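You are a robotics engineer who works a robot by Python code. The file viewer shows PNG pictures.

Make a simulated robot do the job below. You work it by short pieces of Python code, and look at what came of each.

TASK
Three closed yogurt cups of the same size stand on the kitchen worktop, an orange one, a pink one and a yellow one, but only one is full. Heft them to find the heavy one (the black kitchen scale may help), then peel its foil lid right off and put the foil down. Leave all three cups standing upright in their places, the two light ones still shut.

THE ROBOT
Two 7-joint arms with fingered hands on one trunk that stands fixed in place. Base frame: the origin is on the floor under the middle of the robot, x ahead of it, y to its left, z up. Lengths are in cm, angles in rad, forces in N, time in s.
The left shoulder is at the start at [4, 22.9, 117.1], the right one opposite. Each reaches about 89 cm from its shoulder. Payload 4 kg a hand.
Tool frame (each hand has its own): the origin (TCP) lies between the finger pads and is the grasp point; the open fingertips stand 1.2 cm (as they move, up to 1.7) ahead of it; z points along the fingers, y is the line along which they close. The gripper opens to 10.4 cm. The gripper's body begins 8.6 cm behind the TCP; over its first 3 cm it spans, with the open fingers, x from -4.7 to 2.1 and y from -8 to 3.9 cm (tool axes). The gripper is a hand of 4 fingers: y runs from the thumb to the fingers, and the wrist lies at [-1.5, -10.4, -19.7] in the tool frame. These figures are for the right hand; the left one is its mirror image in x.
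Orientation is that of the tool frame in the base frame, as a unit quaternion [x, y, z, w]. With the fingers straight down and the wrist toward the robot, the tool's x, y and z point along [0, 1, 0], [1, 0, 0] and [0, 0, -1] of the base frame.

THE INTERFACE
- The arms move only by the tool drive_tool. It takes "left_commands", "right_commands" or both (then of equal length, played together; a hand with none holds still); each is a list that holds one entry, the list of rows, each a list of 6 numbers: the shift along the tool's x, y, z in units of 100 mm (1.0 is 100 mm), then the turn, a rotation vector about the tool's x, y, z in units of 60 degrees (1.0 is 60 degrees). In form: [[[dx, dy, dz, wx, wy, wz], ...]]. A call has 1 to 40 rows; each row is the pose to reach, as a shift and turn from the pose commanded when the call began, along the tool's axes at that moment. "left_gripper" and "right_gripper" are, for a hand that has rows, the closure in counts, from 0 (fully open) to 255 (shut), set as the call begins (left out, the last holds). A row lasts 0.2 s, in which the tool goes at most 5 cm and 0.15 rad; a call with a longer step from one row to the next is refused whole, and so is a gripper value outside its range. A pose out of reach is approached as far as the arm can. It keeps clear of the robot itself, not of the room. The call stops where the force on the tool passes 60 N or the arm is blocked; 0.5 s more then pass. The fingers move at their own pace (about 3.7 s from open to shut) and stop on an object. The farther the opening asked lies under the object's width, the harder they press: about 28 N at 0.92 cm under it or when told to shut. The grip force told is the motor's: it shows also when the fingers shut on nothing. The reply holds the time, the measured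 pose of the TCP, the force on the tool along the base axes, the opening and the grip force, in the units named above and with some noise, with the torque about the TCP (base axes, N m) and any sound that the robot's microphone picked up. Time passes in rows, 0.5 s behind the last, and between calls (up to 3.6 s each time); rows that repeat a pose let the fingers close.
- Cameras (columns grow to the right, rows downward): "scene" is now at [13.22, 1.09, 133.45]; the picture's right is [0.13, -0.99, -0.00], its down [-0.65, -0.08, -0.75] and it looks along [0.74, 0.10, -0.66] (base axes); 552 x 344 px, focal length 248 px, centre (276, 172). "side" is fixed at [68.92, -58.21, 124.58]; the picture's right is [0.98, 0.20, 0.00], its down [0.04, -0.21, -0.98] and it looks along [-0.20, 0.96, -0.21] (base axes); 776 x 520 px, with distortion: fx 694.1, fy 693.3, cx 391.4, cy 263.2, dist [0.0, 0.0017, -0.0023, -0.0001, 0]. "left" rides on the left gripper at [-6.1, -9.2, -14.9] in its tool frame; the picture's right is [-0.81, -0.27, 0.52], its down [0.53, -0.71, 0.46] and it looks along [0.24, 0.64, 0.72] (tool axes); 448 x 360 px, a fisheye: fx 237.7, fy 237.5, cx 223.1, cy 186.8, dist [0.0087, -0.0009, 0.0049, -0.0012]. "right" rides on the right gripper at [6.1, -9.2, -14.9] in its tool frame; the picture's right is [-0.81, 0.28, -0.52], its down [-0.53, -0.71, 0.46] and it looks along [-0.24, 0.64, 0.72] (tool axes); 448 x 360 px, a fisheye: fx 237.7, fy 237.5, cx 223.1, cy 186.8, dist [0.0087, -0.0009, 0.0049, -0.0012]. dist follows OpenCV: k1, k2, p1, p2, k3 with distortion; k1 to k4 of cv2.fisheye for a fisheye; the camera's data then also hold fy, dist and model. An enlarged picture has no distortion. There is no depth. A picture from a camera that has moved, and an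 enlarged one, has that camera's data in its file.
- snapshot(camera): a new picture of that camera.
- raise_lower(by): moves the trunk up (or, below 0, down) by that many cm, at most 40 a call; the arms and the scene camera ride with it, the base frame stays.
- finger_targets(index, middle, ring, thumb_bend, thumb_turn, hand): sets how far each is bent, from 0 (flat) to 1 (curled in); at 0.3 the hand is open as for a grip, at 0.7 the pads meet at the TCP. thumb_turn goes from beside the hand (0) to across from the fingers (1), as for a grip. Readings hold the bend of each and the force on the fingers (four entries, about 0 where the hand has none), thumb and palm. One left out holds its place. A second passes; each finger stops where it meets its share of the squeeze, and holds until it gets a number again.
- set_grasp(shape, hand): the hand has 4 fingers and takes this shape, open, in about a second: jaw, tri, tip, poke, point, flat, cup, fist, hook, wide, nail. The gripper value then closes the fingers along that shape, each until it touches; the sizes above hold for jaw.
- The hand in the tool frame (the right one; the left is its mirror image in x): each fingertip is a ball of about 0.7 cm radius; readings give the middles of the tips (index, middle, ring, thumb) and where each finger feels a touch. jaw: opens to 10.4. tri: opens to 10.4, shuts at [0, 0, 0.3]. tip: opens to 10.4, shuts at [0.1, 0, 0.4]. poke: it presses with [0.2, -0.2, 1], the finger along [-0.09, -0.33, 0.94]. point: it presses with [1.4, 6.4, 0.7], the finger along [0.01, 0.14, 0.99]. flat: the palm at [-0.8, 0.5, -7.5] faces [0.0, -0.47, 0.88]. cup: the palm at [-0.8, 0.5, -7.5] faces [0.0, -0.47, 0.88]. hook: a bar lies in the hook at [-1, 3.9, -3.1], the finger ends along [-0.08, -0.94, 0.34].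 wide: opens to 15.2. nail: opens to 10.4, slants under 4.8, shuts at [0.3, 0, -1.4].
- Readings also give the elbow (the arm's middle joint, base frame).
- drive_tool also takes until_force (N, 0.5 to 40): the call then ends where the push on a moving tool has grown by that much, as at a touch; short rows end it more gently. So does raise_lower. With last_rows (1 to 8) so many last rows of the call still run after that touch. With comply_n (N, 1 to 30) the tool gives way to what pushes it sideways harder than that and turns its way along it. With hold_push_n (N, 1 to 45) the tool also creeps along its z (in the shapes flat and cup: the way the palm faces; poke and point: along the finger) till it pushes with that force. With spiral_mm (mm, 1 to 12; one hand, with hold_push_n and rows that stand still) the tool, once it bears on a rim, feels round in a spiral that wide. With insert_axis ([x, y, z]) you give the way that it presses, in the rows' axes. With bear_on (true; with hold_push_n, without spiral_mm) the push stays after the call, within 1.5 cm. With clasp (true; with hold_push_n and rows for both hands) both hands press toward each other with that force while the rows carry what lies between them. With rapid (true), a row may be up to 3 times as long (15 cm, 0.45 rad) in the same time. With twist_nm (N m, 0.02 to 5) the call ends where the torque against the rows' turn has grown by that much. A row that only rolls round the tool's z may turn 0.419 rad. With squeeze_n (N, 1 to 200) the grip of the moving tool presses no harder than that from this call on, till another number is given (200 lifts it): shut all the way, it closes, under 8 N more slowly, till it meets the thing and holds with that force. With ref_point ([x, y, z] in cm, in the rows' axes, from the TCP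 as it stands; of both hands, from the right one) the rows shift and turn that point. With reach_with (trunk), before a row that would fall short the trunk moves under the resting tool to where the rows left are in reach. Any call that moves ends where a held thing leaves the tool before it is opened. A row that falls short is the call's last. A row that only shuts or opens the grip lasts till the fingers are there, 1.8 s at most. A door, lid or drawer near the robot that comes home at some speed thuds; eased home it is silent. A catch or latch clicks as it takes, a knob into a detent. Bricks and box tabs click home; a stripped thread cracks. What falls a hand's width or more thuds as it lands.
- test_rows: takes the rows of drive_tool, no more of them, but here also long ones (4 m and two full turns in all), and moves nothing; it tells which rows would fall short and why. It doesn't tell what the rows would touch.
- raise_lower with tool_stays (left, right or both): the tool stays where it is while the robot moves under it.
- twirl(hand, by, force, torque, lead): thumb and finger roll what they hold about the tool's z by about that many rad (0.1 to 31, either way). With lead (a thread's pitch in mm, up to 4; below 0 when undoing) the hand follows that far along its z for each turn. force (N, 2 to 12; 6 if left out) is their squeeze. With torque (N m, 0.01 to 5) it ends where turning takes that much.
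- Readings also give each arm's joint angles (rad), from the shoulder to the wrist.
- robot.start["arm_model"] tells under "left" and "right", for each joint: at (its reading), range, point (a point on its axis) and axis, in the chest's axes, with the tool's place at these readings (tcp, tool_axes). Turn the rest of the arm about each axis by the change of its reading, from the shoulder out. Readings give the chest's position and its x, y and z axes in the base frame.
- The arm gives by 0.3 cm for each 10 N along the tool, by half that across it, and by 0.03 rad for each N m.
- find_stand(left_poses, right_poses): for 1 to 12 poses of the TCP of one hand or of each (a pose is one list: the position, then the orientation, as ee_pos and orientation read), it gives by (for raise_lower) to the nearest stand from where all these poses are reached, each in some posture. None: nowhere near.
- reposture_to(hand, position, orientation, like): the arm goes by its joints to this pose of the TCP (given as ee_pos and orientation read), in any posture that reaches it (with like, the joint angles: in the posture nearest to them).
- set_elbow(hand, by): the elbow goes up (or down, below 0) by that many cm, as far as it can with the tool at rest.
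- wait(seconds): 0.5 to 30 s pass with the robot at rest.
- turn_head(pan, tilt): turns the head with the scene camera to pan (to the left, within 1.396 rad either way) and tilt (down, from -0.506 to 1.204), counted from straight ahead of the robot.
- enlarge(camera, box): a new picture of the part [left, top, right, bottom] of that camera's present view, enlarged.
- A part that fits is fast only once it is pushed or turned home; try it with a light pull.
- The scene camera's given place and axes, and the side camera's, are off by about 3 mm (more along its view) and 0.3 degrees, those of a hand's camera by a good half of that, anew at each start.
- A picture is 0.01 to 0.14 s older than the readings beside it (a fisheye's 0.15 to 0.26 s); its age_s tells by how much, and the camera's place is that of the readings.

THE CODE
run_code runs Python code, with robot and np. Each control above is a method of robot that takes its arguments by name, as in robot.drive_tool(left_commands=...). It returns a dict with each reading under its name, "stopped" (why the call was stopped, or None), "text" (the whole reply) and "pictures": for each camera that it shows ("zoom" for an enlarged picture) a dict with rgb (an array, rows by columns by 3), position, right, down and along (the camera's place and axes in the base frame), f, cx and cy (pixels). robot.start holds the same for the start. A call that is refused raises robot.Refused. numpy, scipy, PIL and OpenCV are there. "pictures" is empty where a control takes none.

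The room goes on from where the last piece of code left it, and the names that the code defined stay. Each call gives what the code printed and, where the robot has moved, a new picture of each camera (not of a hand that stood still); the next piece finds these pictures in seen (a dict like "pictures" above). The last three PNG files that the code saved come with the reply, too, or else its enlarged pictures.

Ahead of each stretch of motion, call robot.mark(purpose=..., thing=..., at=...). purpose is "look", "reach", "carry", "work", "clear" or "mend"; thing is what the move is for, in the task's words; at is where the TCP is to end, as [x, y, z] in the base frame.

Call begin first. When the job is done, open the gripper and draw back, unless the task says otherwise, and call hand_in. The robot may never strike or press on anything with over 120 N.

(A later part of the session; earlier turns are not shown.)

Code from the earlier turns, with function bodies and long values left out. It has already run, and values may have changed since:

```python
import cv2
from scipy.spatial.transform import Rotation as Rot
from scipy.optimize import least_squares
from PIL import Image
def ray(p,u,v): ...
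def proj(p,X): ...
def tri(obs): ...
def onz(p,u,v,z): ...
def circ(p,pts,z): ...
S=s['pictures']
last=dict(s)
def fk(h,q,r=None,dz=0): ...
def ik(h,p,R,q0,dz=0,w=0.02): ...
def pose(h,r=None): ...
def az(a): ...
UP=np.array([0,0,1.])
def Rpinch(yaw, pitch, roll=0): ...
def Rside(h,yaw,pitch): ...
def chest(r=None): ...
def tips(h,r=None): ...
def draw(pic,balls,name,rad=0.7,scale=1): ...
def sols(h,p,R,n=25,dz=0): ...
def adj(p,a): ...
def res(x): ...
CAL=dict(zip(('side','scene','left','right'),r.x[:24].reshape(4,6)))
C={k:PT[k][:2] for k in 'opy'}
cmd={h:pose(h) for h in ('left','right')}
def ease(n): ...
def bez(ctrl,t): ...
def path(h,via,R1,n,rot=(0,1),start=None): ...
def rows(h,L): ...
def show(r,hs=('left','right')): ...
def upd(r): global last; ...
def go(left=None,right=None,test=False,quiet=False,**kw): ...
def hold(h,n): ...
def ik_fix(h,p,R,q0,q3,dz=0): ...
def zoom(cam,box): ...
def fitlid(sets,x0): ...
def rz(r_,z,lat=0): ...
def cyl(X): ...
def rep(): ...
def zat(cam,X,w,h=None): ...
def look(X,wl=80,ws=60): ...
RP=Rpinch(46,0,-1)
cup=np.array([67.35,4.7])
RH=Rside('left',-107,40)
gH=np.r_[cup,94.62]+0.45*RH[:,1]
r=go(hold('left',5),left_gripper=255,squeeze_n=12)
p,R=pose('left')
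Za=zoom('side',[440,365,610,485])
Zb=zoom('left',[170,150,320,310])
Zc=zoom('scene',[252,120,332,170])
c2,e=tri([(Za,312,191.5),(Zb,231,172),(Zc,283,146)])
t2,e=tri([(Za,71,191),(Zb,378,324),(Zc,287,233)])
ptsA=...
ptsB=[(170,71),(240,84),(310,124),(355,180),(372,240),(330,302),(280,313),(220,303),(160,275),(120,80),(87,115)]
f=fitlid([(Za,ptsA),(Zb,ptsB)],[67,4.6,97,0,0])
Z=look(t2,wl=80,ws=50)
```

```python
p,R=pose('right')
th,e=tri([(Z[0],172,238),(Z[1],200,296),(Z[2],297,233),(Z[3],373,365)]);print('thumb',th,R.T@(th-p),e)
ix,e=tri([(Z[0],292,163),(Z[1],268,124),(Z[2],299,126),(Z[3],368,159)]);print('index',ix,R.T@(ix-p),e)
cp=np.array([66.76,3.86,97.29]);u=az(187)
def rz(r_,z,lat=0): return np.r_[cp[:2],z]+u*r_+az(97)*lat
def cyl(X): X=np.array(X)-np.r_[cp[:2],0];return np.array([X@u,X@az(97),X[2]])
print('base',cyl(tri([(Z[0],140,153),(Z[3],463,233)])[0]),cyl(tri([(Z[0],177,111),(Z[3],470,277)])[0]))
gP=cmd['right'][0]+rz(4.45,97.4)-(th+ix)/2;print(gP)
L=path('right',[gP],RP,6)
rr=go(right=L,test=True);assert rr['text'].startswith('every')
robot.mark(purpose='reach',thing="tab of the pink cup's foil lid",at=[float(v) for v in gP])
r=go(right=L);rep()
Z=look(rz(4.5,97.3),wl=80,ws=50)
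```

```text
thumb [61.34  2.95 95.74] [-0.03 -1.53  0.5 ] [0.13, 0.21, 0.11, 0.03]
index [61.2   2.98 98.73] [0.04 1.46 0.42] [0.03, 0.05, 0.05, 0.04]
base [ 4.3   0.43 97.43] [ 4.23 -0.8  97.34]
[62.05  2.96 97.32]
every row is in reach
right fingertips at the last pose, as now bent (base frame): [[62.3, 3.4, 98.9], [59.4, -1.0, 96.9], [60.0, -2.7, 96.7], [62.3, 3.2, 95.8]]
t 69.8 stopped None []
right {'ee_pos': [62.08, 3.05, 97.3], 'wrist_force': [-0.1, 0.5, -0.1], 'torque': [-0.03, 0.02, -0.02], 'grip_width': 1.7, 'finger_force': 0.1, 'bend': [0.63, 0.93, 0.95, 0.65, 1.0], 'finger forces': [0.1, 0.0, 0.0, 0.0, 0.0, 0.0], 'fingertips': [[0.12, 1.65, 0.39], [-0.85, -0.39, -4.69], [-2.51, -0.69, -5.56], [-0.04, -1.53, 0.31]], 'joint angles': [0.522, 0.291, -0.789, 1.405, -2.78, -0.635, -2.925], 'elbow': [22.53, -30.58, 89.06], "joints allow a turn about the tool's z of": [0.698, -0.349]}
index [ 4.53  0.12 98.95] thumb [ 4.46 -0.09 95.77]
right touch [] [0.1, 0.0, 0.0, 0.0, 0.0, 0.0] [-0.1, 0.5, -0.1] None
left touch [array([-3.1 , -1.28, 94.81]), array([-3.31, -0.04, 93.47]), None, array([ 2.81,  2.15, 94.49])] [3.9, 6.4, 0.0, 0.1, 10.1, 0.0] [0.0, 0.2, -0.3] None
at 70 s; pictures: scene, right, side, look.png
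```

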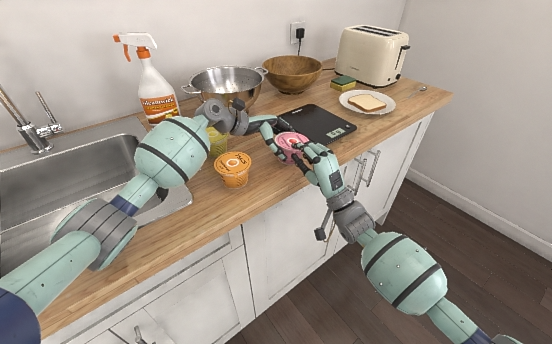

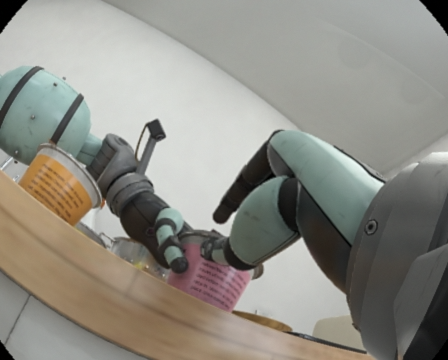

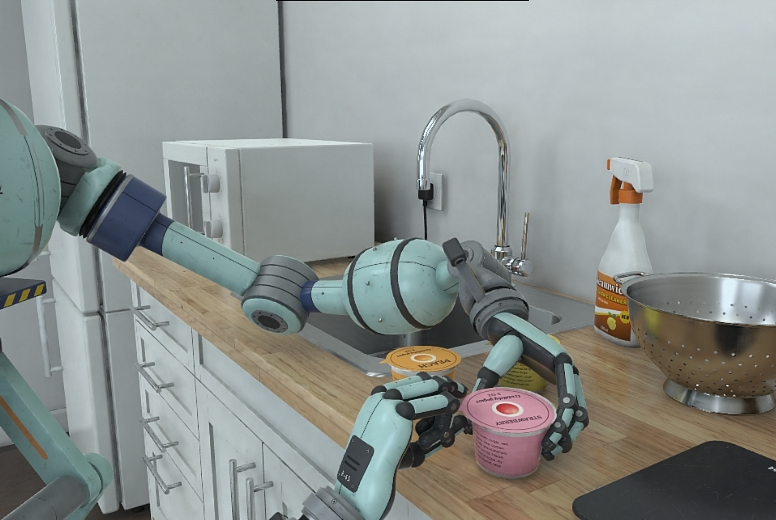

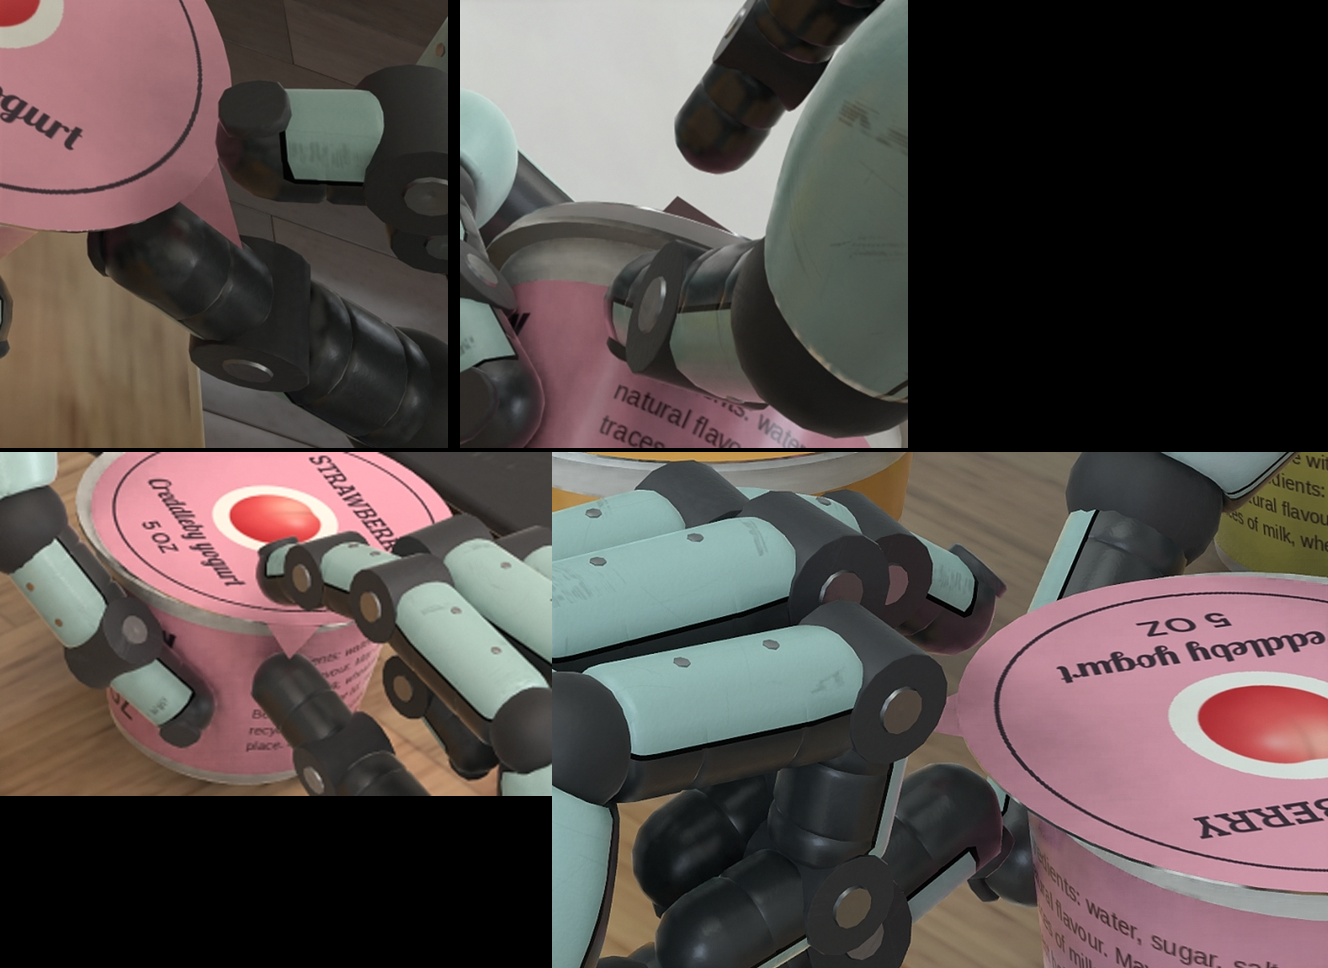

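```python
gP2=gP-0.12*u-0.2*az(97)+[0,0,.1]
r=go(right=[(gP2,RP)]*8,right_gripper=255,squeeze_n=6);rep()
Z=look(rz(4.5,97.3),wl=110,ws=55)
```

```text
t 71.8 stopped None []
right {'ee_pos': [62.13, 2.92, 97.3], 'wrist_force': [-0.4, -0.1, 0.2], 'mean force': [-0.08, 0.09, -0.01], 'torque': [0.03, -0.02, 0.01], 'grip_width': 0.11, 'finger_force': 5.7, 'bend': [0.69, 0.96, 0.99, 0.7, 1.0], 'finger forces': [5.2, 0.0, 0.0, 0.0, 4.9, 0.0], 'fingertips': [[0.07, 0.82, 0.47], [-0.92, -0.35, -5.29], [-2.46, -0.7, -6.09], [0.0, -0.37, 0.33]], 'touch': [[0.15, 0.37, 0.54], None, None, [0.15, 0.15, 0.15]], 'joint angles': [0.524, 0.295, -0.789, 1.405, -2.78, -0.637, -2.922], 'elbow': [22.62, -30.95, 89.24], "joints allow a turn about the tool's z of": [0.698, -0.349]}
index [ 4.4  -0.01 98.12] thumb [ 4.45 -0.17 96.93]
right touch [array([ 4.39,  0.09, 97.67]), None, None, array([ 4.69, -0.16, 97.45])] [5.2, 0.0, 0.0, 0.0, 4.9, 0.0] [-0.4, -0.1, 0.2] [-0.08, 0.09, -0.01]
left touch [array([-3.15, -1.2 , 94.81]), array([-3.35, -0.06, 93.48]), None, array([ 2.79,  2.18, 94.48])] [4.1, 6.5, 0.1, 0.0, 10.1, 0.0] [-0.3, 0.4, 0.8] [0.13, 0.11, 0.24]
at 72 s; pictures: scene, right, side, look.png
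```

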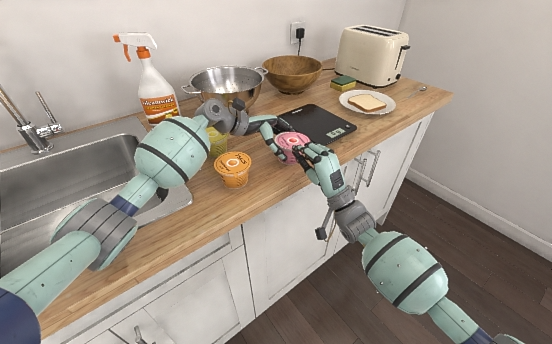

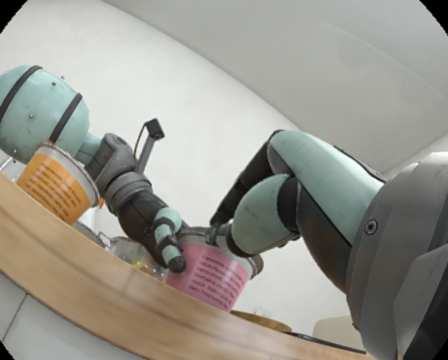

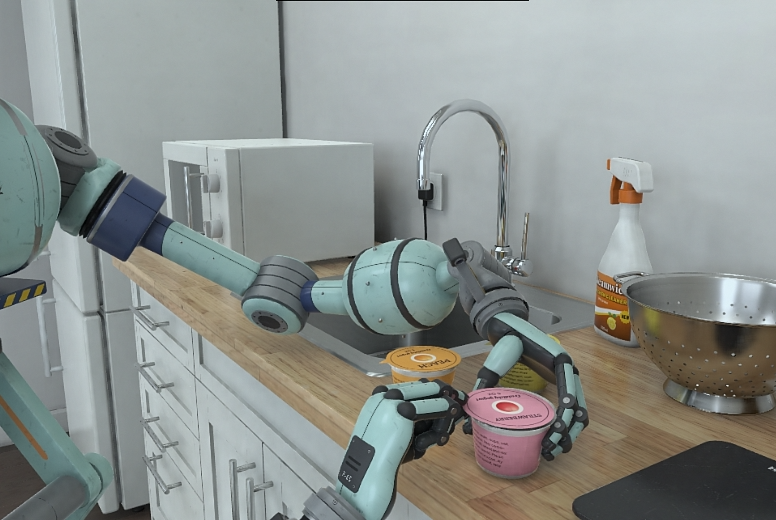

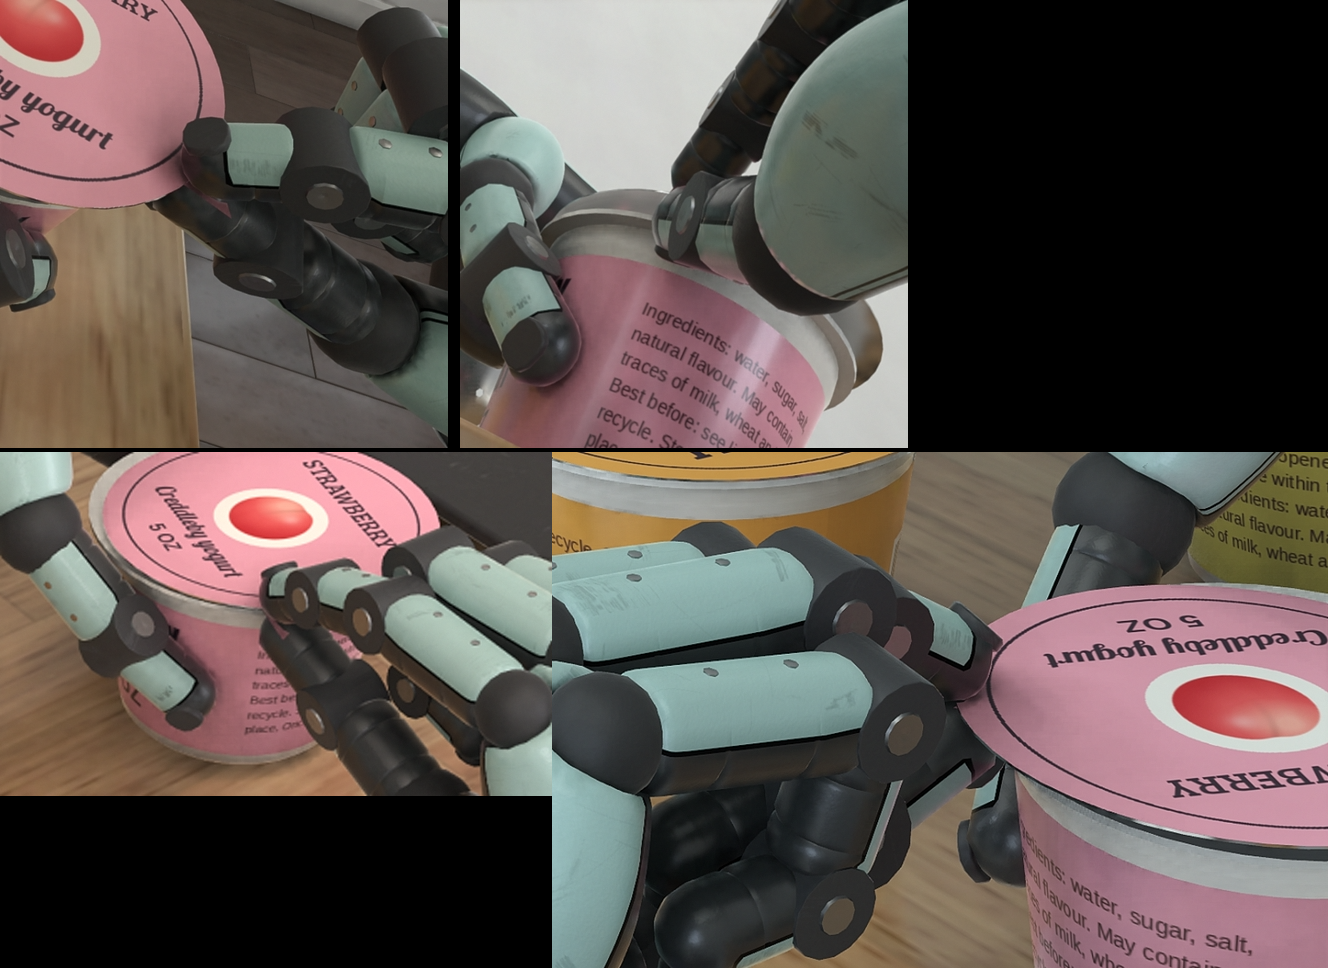

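```python
top=gP2+[0,-1.5,6.0]
L=path('right',[gP2+[0.3,0,3.5],top],Rpinch(47,22,6),13,(0,.8))
rr=go(right=L,test=True);assert rr['text'].startswith('every')
robot.mark(purpose='work',thing="peel the foil lid off the pink cup",at=[float(v) for v in top])
r=go(right=L,until_force=6);rep()
Za=zoom('side',[410,300,640,490]);Zb=zoom('left',[170,60,390,280]);Zc=zoom('scene',[245,100,345,170])
```

```text
every row is in reach
right fingertips at the last pose, as now bent (base frame): [[62.7, 1.8, 104.0], [59.3, -3.0, 105.0], [59.9, -4.7, 104.8], [62.3, 1.4, 103.0]]
t 75.1 stopped None []
right {'ee_pos': [62.22, 1.3, 103.59], 'wrist_force': [0.1, 0.2, 1.4], 'torque': [0.06, -0.02, 0.03], 'grip_width': 0.02, 'finger_force': 3.3, 'bend': [0.7, 0.97, 1.0, 0.7, 1.0], 'finger forces': [2.6, 0.0, 0.0, 0.0, 2.4, 0.0], 'fingertips': [[0.16, 0.74, 0.32], [-0.78, -0.43, -5.36], [-2.44, -0.67, -6.21], [0.04, -0.63, 0.48]], 'touch': [[0.09, 0.23, 0.45], None, None, [-0.04, 0.18, 0.38]], 'joint angles': [0.571, 0.412, -0.668, 1.824, -2.658, 0.15, -2.833], 'elbow': [23.36, -34.68, 91.12], "joints allow a turn about the tool's z of": [0.524, -1.396]}
index [  4.42  -1.55 104.17] thumb [  4.72  -1.77 102.83]
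right touch [array([  4.47,  -1.61, 103.64]), None, None, array([  4.46,  -1.77, 103.61])] [2.6, 0.0, 0.0, 0.0, 2.4, 0.0] [0.1, 0.2, 1.4] None
left touch [array([-3.09, -1.18, 94.76]), array([-3.32, -0.16, 93.48]), None, array([ 2.72,  2.09, 94.35])] [5.4, 7.2, 0.0, 0.0, 12.6, 0.0] [-0.1, 0.5, -2.0] None
at 75 s; pictures: scene, right, left, side, 174_zoom.png, 175_zoom.png, 176_zoom.png
```

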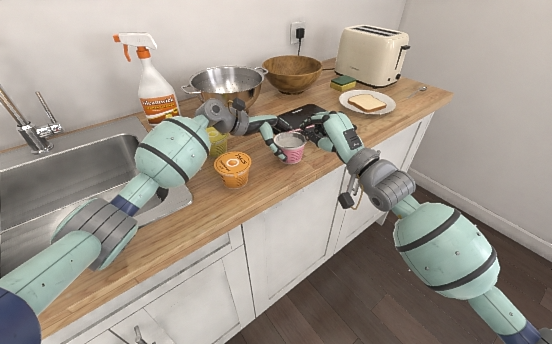

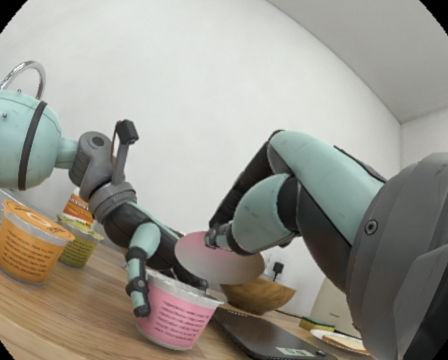

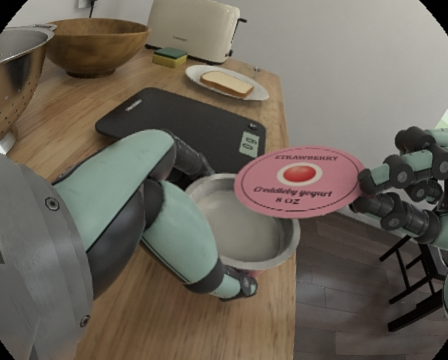

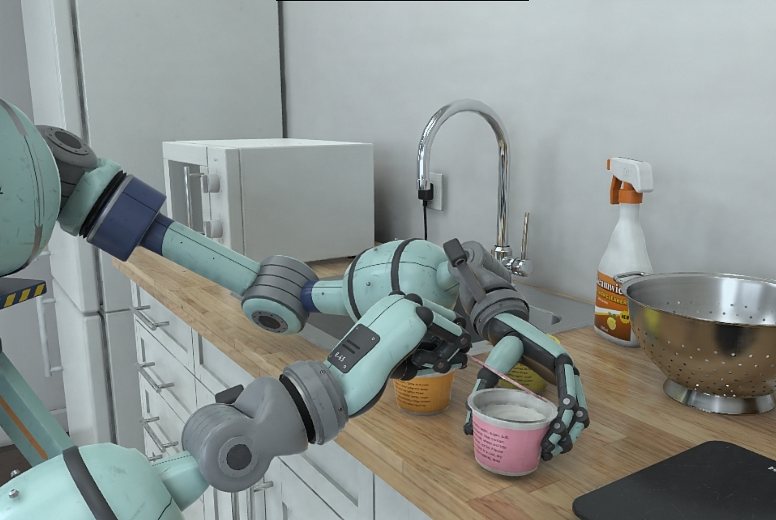

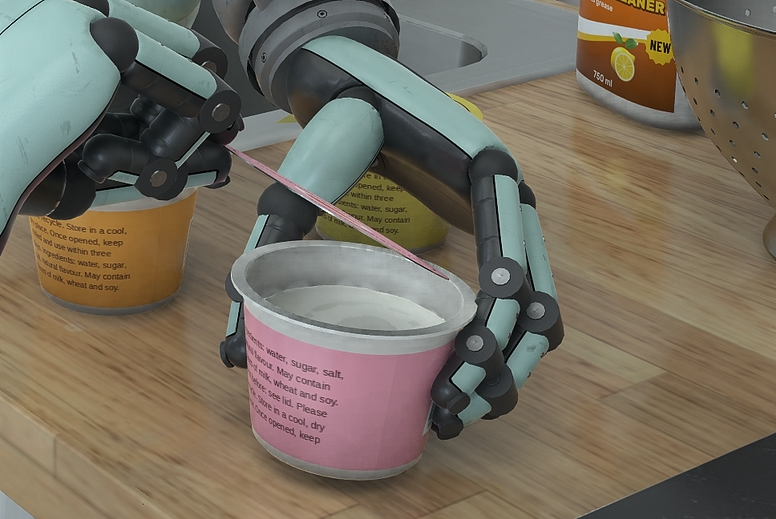

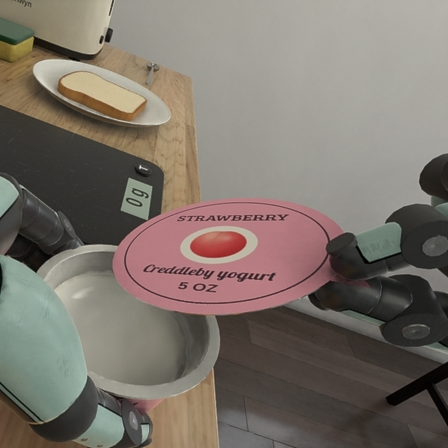

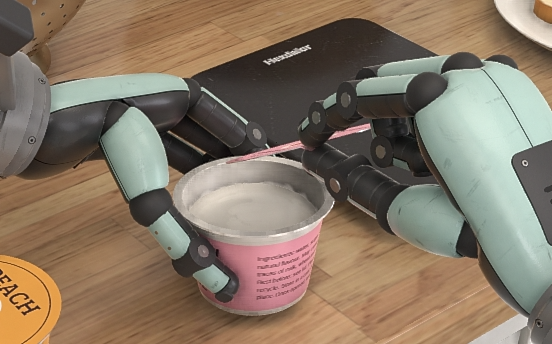

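```python
print(pose('left')[0],cmd['left'][0],last['chest position'])
ptsA=[(231,271),(250,250),(310,240),(370,246),(440,268),(470,290),(478,308),(450,332),(390,340),(330,334),(270,314),(240,293)]
ptsB=[(36,275),(60,251),(100,245),(214,320),(220,350),(200,383),(160,399),(120,398)]
ptsC=[(174,192),(190,172),(220,159),(300,163),(333,200),(310,227),(270,239),(230,237)]
f=fitlid([(Za,ptsA),(Zb,ptsB),(Zc,ptsC)],[67,4.6,97,0,0]);print('cup',f.x[:3],np.degrees(f.x[3:]),f.fun);cupfit=f.x
ptsA2=[(260,166),(340,213),(447,277)]
ptsB2=[(113,265),(130,232),(170,210),(230,199),(290,203),(330,220),(320,290),(270,307),(210,314),(160,309),(125,290)]
o,d=ray(Zb,219,244)
def fl(x):
    n=np.array([x[3],x[4],1]);n/=np.linalg.norm(n);r_=[]
    for a,b in ptsB2:
        o,d=ray(Zb,a,b);X=o+d*((x[:3]-o)@n)/(d@n);r_.append(np.linalg.norm(X-x[:3])-4.32)
    for P_,pts in ((Za,ptsA2),(Zc,[(228,161),(290,146),(368,126)])):
        for a,b in pts:
            o,d=ray(P_,a,b);X=o+d*((x[:3]-o)@d);r_.append((X-x[:3])@n)
    return r_
f=least_squares(fl,[66,2,101.5,.5,.4]);print('lid',f.x,f.fun)
p,R=pose('right');lid_c=R.T@(f.x[:3]-p);n=np.r_[f.x[3:],1];n/=np.linalg.norm(n);lid_n=R.T@n;print('lid in tool',lid_c,lid_n)
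# top-down map from the start picture of the left hand camera
xs=np.arange(100,40,-.1);ys=np.arange(40,-25,-.1);X,Y=np.meshgrid(xs,ys,indexing='ij')
W=np.stack([X,Y,np.full_like(X,91.1)],-1).reshape(-1,3);ims=[]
for cam in ('left','right'):
    uv=proj(adj(S[cam],CAL[cam]),W).reshape(len(xs),len(ys),2).astype(np.float32)
    im=cv2.remap(S[cam]['rgb'],uv[...,0],uv[...,1],cv2.INTER_CUBIC)
    for c in (C['o'],C['y'],cup,(59.2,8.1)): cv2.circle(im,(int((40-c[1])*10),int((100-c[0])*10)),43,(255,0,0),1)
    for k in range(0,650,100): cv2.line(im,(k,0),(k,600),(0,0,255),1);cv2.line(im,(0,k),(650,k),(0,0,255),1)
    ims.append(im)
Image.fromarray(np.hstack(ims)).save('map.png')
```

```text
[67.5   4.55 94.5 ] [67.78  4.57 94.62] [1.66, 0.04, 117.07]
cup [67.15  4.61 97.42] [3.67 1.73] [-0.07  0.05  0.09  0.   -0.02 -0.05 -0.01 -0.05 -0.02  0.02 -0.05 -0.09
 -0.04  0.13  0.02 -0.19 -0.08 -0.13 -0.1  -0.01 -0.18 -0.18 -0.06  0.02
 -0.03  0.09  0.2   0.06]
lid [ 66.48   2.06 101.23   0.53   0.36] [-0.06 -0.02  0.04 -0.03 -0.   -0.03  0.04 -0.06 -0.03  0.07  0.01  0.03
  0.03  0.01 -0.01 -0.03  0.01]
lid in tool [-2.65 -0.6   4.11] [-0.02  0.99  0.17]
at 75 s; pictures: map.png
```

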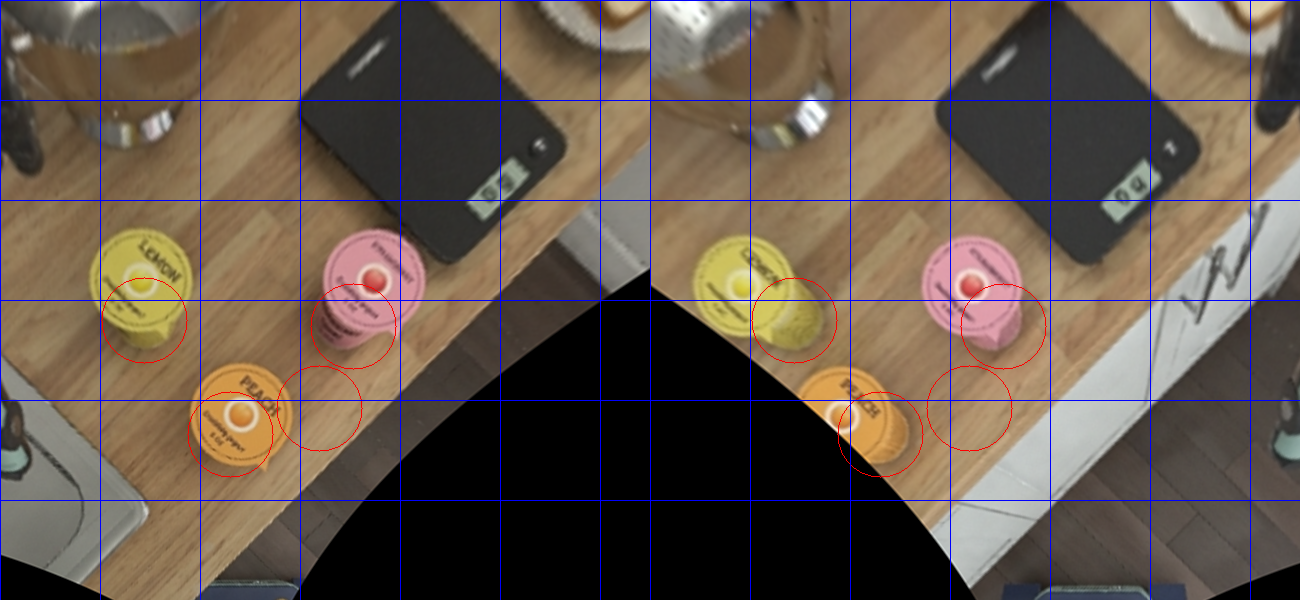

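```python
n=np.r_[cupfit[3:],1];n/=np.linalg.norm(n)
Q=Rot.from_euler('z',10,degrees=True).as_matrix()@Rot.from_rotvec(np.cross(n,UP)).as_matrix()
p0,R0=cmd['left'];pS=np.r_[C['p'],96.92]+Q@(p0-cupfit[:3]);RS=Q@R0;print(pS)
L=path('left',[pS+[0,0,.6],pS+[0,0,.5],pS],RS,8,(0,.7))
q=np.array(last['left_joint angles'])
for p_,R_ in L: q,e1,e2=ik('left',p_,R_,q)
print('elbow',fk('left',q)[2][3],'flange',pS+RS@[1.5,-5.6,-13.4])
rr=go(left=L,test=True);assert rr['text'].startswith('every') and fk('left',q)[2][3][2]>97.3
robot.mark(purpose='carry',thing="pink yogurt cup, flat in its place",at=[float(v) for v in pS])
r=go(left=L+L[-1:]*2)
Za=zoom('side',[440,350,620,490]);Zb=zoom('left',[170,130,330,290]);Zc=zoom('scene',[250,115,335,170])
```

```text
[68.67  5.96 94.16]
elbow [31.55 35.05 97.76] flange [ 64.04  17.48 101.85]
every row is in reach
left fingertips at the last pose, as now bent (base frame): [[71.6, 4.9, 94.4], [71.5, 5.9, 93.2], [71.2, 7.5, 92.3], [64.1, 6.4, 93.6]]
t 77.2 stopped None []
left {'ee_pos': [68.37, 5.99, 94.15], 'wrist_force': [0.4, -0.6, -1.4], 'mean force': [-0.12, 0.0, -1.62], 'torque': [0.01, 0.01, 0.02], 'grip_width': 5.71, 'finger_force': 11.9, 'bend': [0.5, 0.52, 0.57, 0.45, 1.0], 'finger forces': [5.2, 7.2, 0.1, 0.0, 12.7, 0.0], 'fingertips': [[-0.54, 3.23, 0.36], [1.01, 3.06, 0.44], [2.69, 2.57, -0.01], [0.06, -4.39, 0.37]], 'touch': [[-0.52, 2.83, 0.29], [1.03, 2.62, 0.41], None, [-0.08, -3.96, 0.23]], 'joint angles': [0.864, 0.421, -0.628, 1.375, 1.185, -0.939, 0.564], 'elbow': [30.2, 35.25, 98.34], "joints allow a turn about the tool's z of": [1.047, -1.745]}
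at 77 s; pictures: scene, left, side, 180_zoom.png, 181_zoom.png, 182_zoom.png
```

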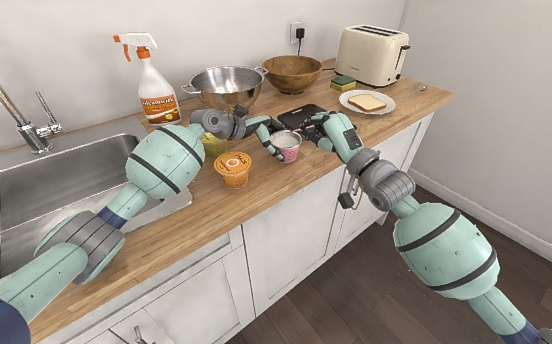

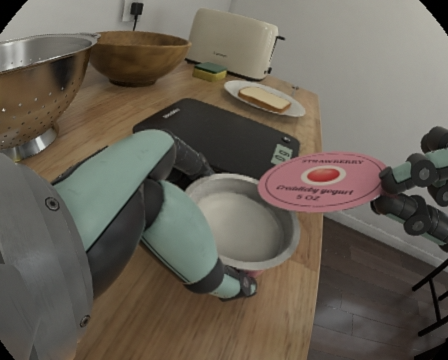

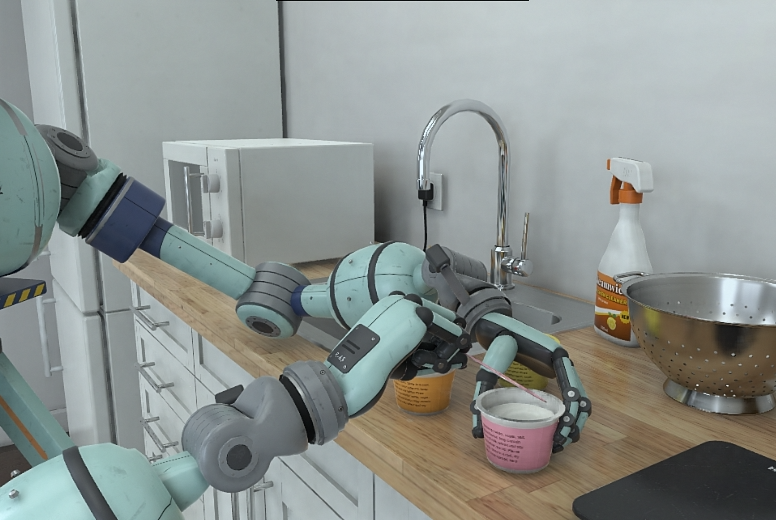

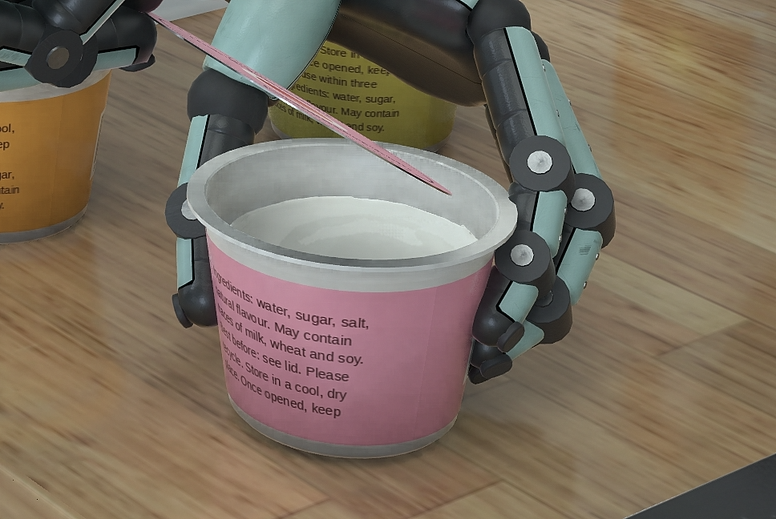

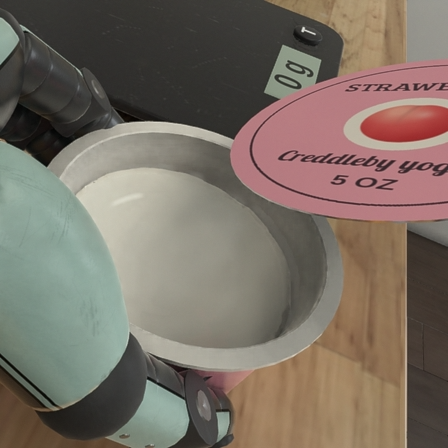

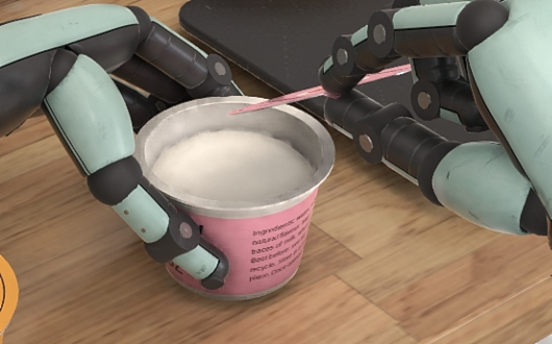

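```python
pS2=pS+[0.1,0,-.4]
L=path('left',[pS2],RS,3)
r=go(left=L+L[-1:]*3)
```

```text
t 78.6 stopped None []
left {'ee_pos': [68.41, 6.07, 93.93], 'wrist_force': [-0.8, -0.1, -0.2], 'mean force': [-0.64, -0.21, -0.14], 'torque': [0.01, 0.0, 0.0], 'grip_width': 5.71, 'finger_force': 11.8, 'bend': [0.5, 0.52, 0.57, 0.45, 1.0], 'finger forces': [4.8, 7.2, 0.0, 0.1, 12.7, 0.1], 'fingertips': [[-0.51, 3.18, 0.37], [1.0, 3.0, 0.42], [2.69, 2.57, -0.01], [0.07, -4.36, 0.39]], 'touch': [[-0.61, 2.86, 0.29], [0.94, 2.51, 0.34], None, [0.03, -3.95, 0.23]], 'joint angles': [0.864, 0.417, -0.628, 1.365, 1.187, -0.932, 0.555], 'elbow': [30.1, 34.73, 98.04], "joints allow a turn about the tool's z of": [1.047, -1.745]}
at 79 s; pictures: scene, side
```

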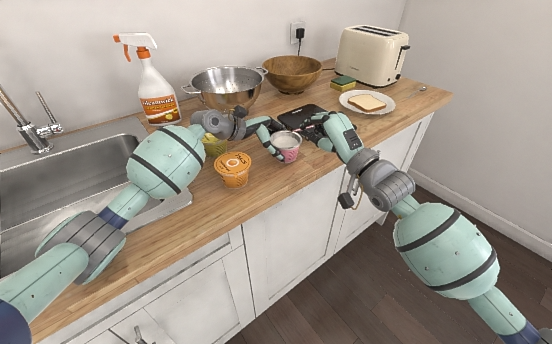

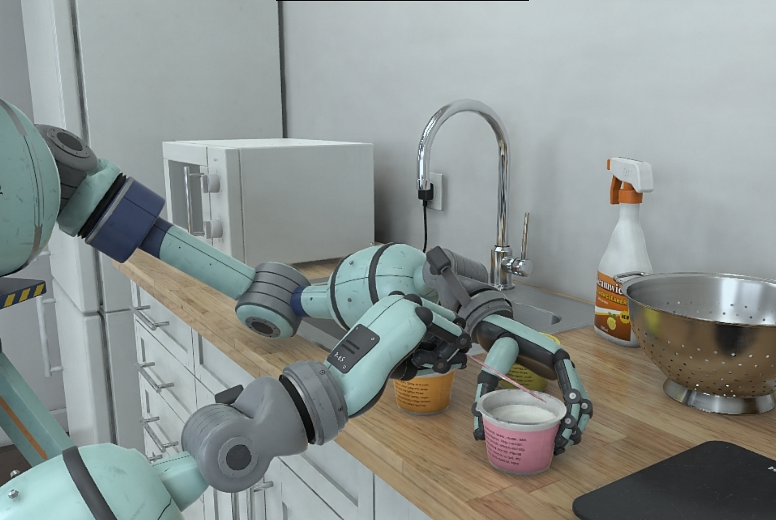

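```python
def lidpts(p,R):
    a=np.cross(lid_n,[0,0,1]);a/=np.linalg.norm(a);b=np.cross(lid_n,a);t=np.linspace(0,2*np.pi,72)[:,None]
    return p+(lid_c+4.32*(np.cos(t)*a+np.sin(t)*b))@R.T
def cupgap(P,c):
    d=np.linalg.norm(P[:,:2]-c,axis=1);z=P[:,2]
    wall=np.where(z<97,d-(3.05+(z-91.15)*.12),9);rim=np.hypot(np.maximum(d-4.33,0),z-97)
    return round(float(min(wall.min(),rim.min())),1)
RD=Rpinch(53,30,2)
P0=lidpts(np.zeros(3),RD);low=P0[P0[:,2].argmin()];dn=(RD@lid_n)*[1,1,0];dn/=np.linalg.norm(dn)
spot=np.array([59.55,8.76,91.15]);gD=spot+4.32*dn-low;print(gD,dn)
stage=gD-2.2*az(46)+[0,0,1.6]
p0=cmd['right'][0]
LR=path('right',[p0+[-7,-2,1],stage-3*az(46)+[0,0,4],stage],RD,17)
print([(cupgap(lidpts(*x),C['p']),cupgap(lidpts(*x),C['o'])) for x in LR])
pL,RLs=cmd['left'];away=np.array([64.,21.,112.])
LL=path('left',[pL-7*RLs[:,2]-.7*RLs[:,1]+[0,0,1],pL-11*RLs[:,2]+[-1,0,5],away],Rside('left',-88,50),17,(.3,1))
rr=go(LL,LR,test=True);assert rr['text'].startswith('every')
robot.mark(purpose='clear',thing="pink yogurt cup",at=[float(v) for v in away])
r=go(left=hold('left',3),left_gripper=0)
assert r['left_grip_width']>9 and max(r['left_finger forces'])<1
robot.mark(purpose='carry',thing="foil lid, to the worktop",at=[float(v) for v in gD])
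r=go(LL,LR)
Za=zoom('side',[340,330,580,490]);Zb=zoom('right',[130,190,300,350]);Zc=zoom('scene',[205,120,325,195])
```

```text
[56.07  8.63 96.56] [0.67 0.74 0.  ]
[(1.8, 9.0), (1.8, 9.0), (1.9, 9.0), (1.9, 9.0), (1.8, 8.5), (1.6, 7.8), (1.4, 7.0), (1.3, 6.1), (1.4, 5.1), (1.6, 4.1), (1.7, 3.2), (1.9, 2.6), (2.0, 2.2), (2.1, 2.2), (2.2, 2.0), (2.1, 1.9), (2.1, 1.8)]
every row is in reach
left fingertips at the last pose, as now bent (base frame): [[67.0, 20.5, 111.9], [66.8, 21.6, 111.0], [66.3, 23.2, 110.2], [59.4, 20.7, 111.7]]
right fingertips at the last pose, as now bent (base frame): [[54.9, 7.6, 98.6], [52.2, 2.7, 100.5], [53.1, 1.0, 100.7], [54.6, 7.1, 97.5]]
t 80.6 stopped None []
left {'ee_pos': [68.44, 6.09, 93.89], 'wrist_force': [0.9, 0.3, 0.0], 'mean force': [-0.07, -0.05, 0.06], 'torque': [0.01, 0.0, -0.04], 'grip_width': 10.36, 'finger_force': 0.0, 'bend': [0.3, 0.3, 0.3, 0.3, 0.97], 'finger forces': [0.1, 0.0, 0.0, 0.0, 0.0, 0.0], 'fingertips': [[-0.53, 5.87, 0.3], [1.15, 5.87, 0.39], [2.79, 5.96, -0.01], [-0.01, -5.94, 0.14]], 'joint angles': [0.864, 0.417, -0.628, 1.363, 1.187, -0.932, 0.553], 'elbow': [30.1, 34.73, 98.04], "joints allow a turn about the tool's z of": [1.047, -1.745]}
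t 85.0 stopped None []
left {'ee_pos': [63.83, 21.02, 111.89], 'wrist_force': [-0.6, -0.6, 0.0], 'torque': [-0.02, 0.0, 0.01], 'grip_width': 10.36, 'finger_force': 0.1, 'bend': [0.3, 0.3, 0.3, 0.3, 0.97], 'finger forces': [0.0, 0.1, 0.1, 0.0, 0.0, 0.0], 'fingertips': [[-0.53, 5.87, 0.3], [1.15, 5.87, 0.39], [2.79, 5.96, -0.01], [-0.01, -5.94, 0.14]], 'joint angles': [1.094, 0.752, -0.515, 1.637, 1.272, -1.344, 0.843], 'elbow': [28.7, 45.4, 107.43], "joints allow a turn about the tool's z of": [1.745, -1.92]}
right {'ee_pos': [54.57, 7.14, 98.11], 'wrist_force': [0.4, -0.5, -0.1], 'torque': [-0.01, 0.0, 0.02], 'grip_width': 0.02, 'finger_force': 3.1, 'bend': [0.7, 0.97, 1.0, 0.7, 1.0], 'finger forces': [2.5, 0.1, 0.0, 0.0, 2.6, 0.0], 'fingertips': [[0.16, 0.74, 0.32], [-0.78, -0.43, -5.36], [-2.44, -0.67, -6.21], [0.04, -0.63, 0.48]], 'touch': [[0.06, 0.27, 0.4], None, None, [0.03, 0.13, 0.38]], 'joint angles': [0.518, 0.426, -0.813, 1.946, -2.7, 0.248, -2.873], 'elbow': [21.71, -35.13, 90.4], "joints allow a turn about the tool's z of": [0.524, -1.396]}
at 86 s; pictures: scene, right, left, side, 189_zoom.png, 190_zoom.png, 191_zoom.png
```

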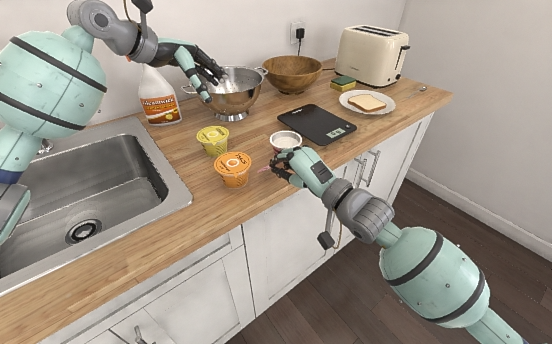

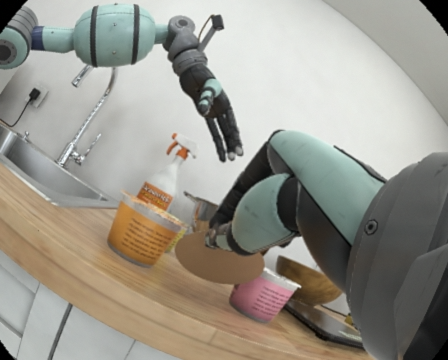

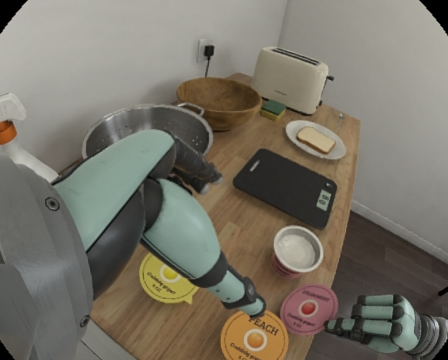

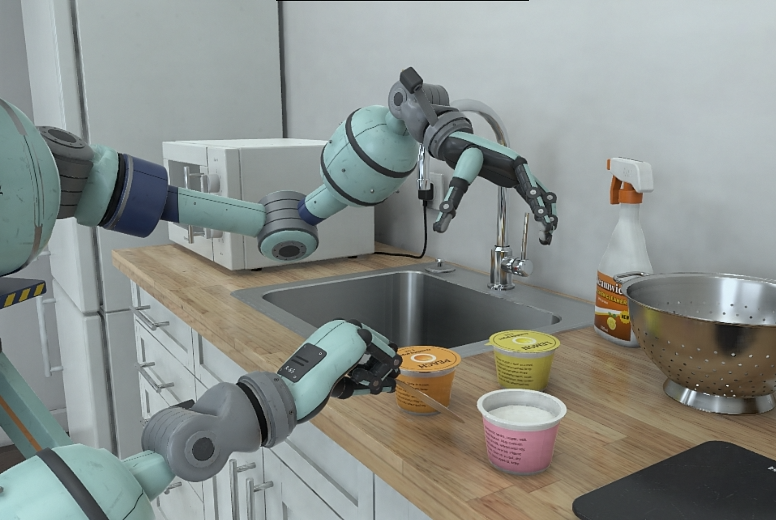

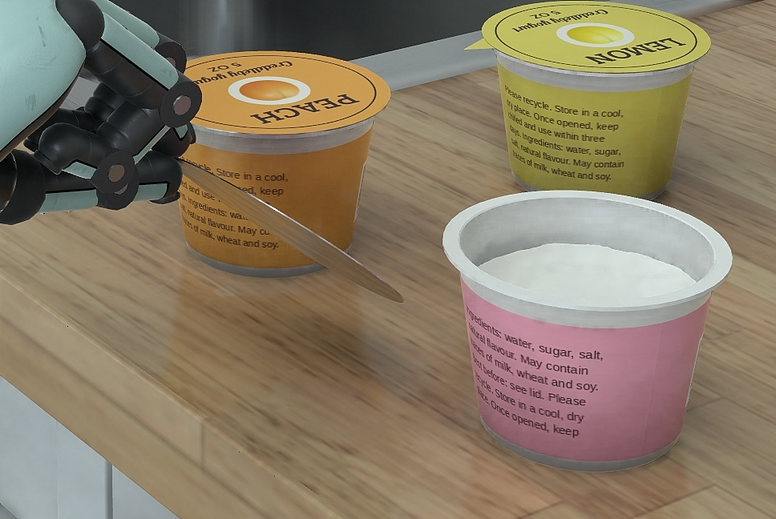

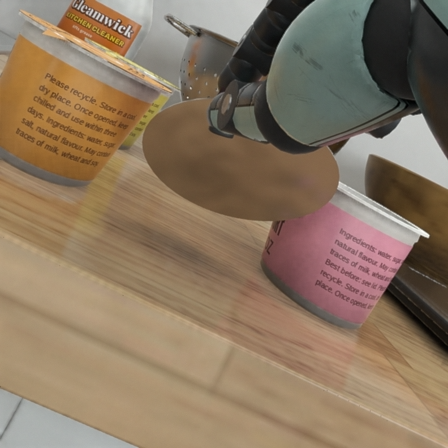

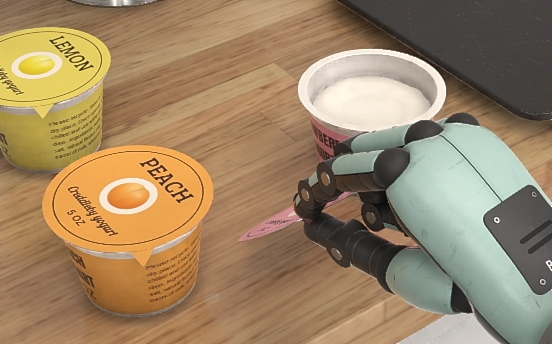

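```python
oc,e=tri([(Za,270,90),(Zc,127,195)]);print('orange',oc,e)
f=fitlid([(Za,[(442,236),(470,205),(560,190),(650,200),(720,232),(733,258),(690,298),(600,307),(500,288)]),(Zc,[(298,88),(320,60),(370,48),(425,60),(446,88),(330,124)])],[67.8,5.8,97,0,0]);print('pink',f.x[:3],np.degrees(f.x[3:]))
Zl=zoom('left',[260,260,360,360]);draw(Zl,lidpts(*pose('right')),'l.png',rad=.03);draw(Zb,lidpts(*pose('right')),'b.png',rad=.03)
RD=Rpinch(53,25,2)
P0=lidpts(np.zeros(3),RD);low=P0[P0[:,2].argmin()];dn=(RD@lid_n)*[1,1,0];dn/=np.linalg.norm(dn)
spot=np.r_[(oc[:2]+f.x[:2])/2,91.1]-3.4*az(46);gD=spot+4.32*dn-low;print(spot,gD)
L=path('right',[gD+[-.3,-.3,.8],gD],RD,7)
print([(cupgap(lidpts(*x),f.x[:2]),cupgap(lidpts(*x),oc[:2])) for x in L])
rr=go(right=L,test=True);assert rr['text'].startswith('every')
robot.mark(purpose='carry',thing="foil lid, to the worktop",at=[float(v) for v in gD])
r=go(right=L)
Za=zoom('side',[340,330,580,490]);draw(Za,[],'a.png')
```

```text
orange [56.58 17.22 96.97] [0.02, 0.02]
pink [68.01  5.79 96.96] [0.2  0.42]
[59.93  9.06 91.1 ] [56.22  8.54 95.92]
[(2.1, 1.9), (1.8, 1.7), (1.5, 1.4), (1.2, 1.2), (1.1, 1.1), (1.1, 1.0), (1.0, 1.0)]
every row is in reach
right fingertips at the last pose, as now bent (base frame): [[56.5, 9.1, 96.4], [53.8, 4.1, 97.8], [54.7, 2.4, 97.9], [56.3, 8.7, 95.2]]
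t 91.3 stopped None []
right {'ee_pos': [56.12, 8.56, 96.02], 'wrist_force': [0.0, 0.4, 0.1], 'torque': [-0.03, 0.01, 0.03], 'grip_width': 0.02, 'finger_force': 2.5, 'bend': [0.7, 0.97, 1.0, 0.7, 1.0], 'finger forces': [2.4, 0.1, 0.0, 0.0, 2.5, 0.0], 'fingertips': [[0.16, 0.74, 0.32], [-0.78, -0.43, -5.36], [-2.44, -0.67, -6.21], [0.04, -0.63, 0.48]], 'touch': [[0.08, 0.14, 0.37], None, None, [-0.01, 0.09, 0.36]], 'joint angles': [0.51, 0.372, -0.846, 1.798, -2.714, 0.054, -2.911], 'elbow': [21.68, -33.34, 89.5], "joints allow a turn about the tool's z of": [0.524, -1.047]}
at 92 s; pictures: scene, right, side, l.png, b.png, a.png
```

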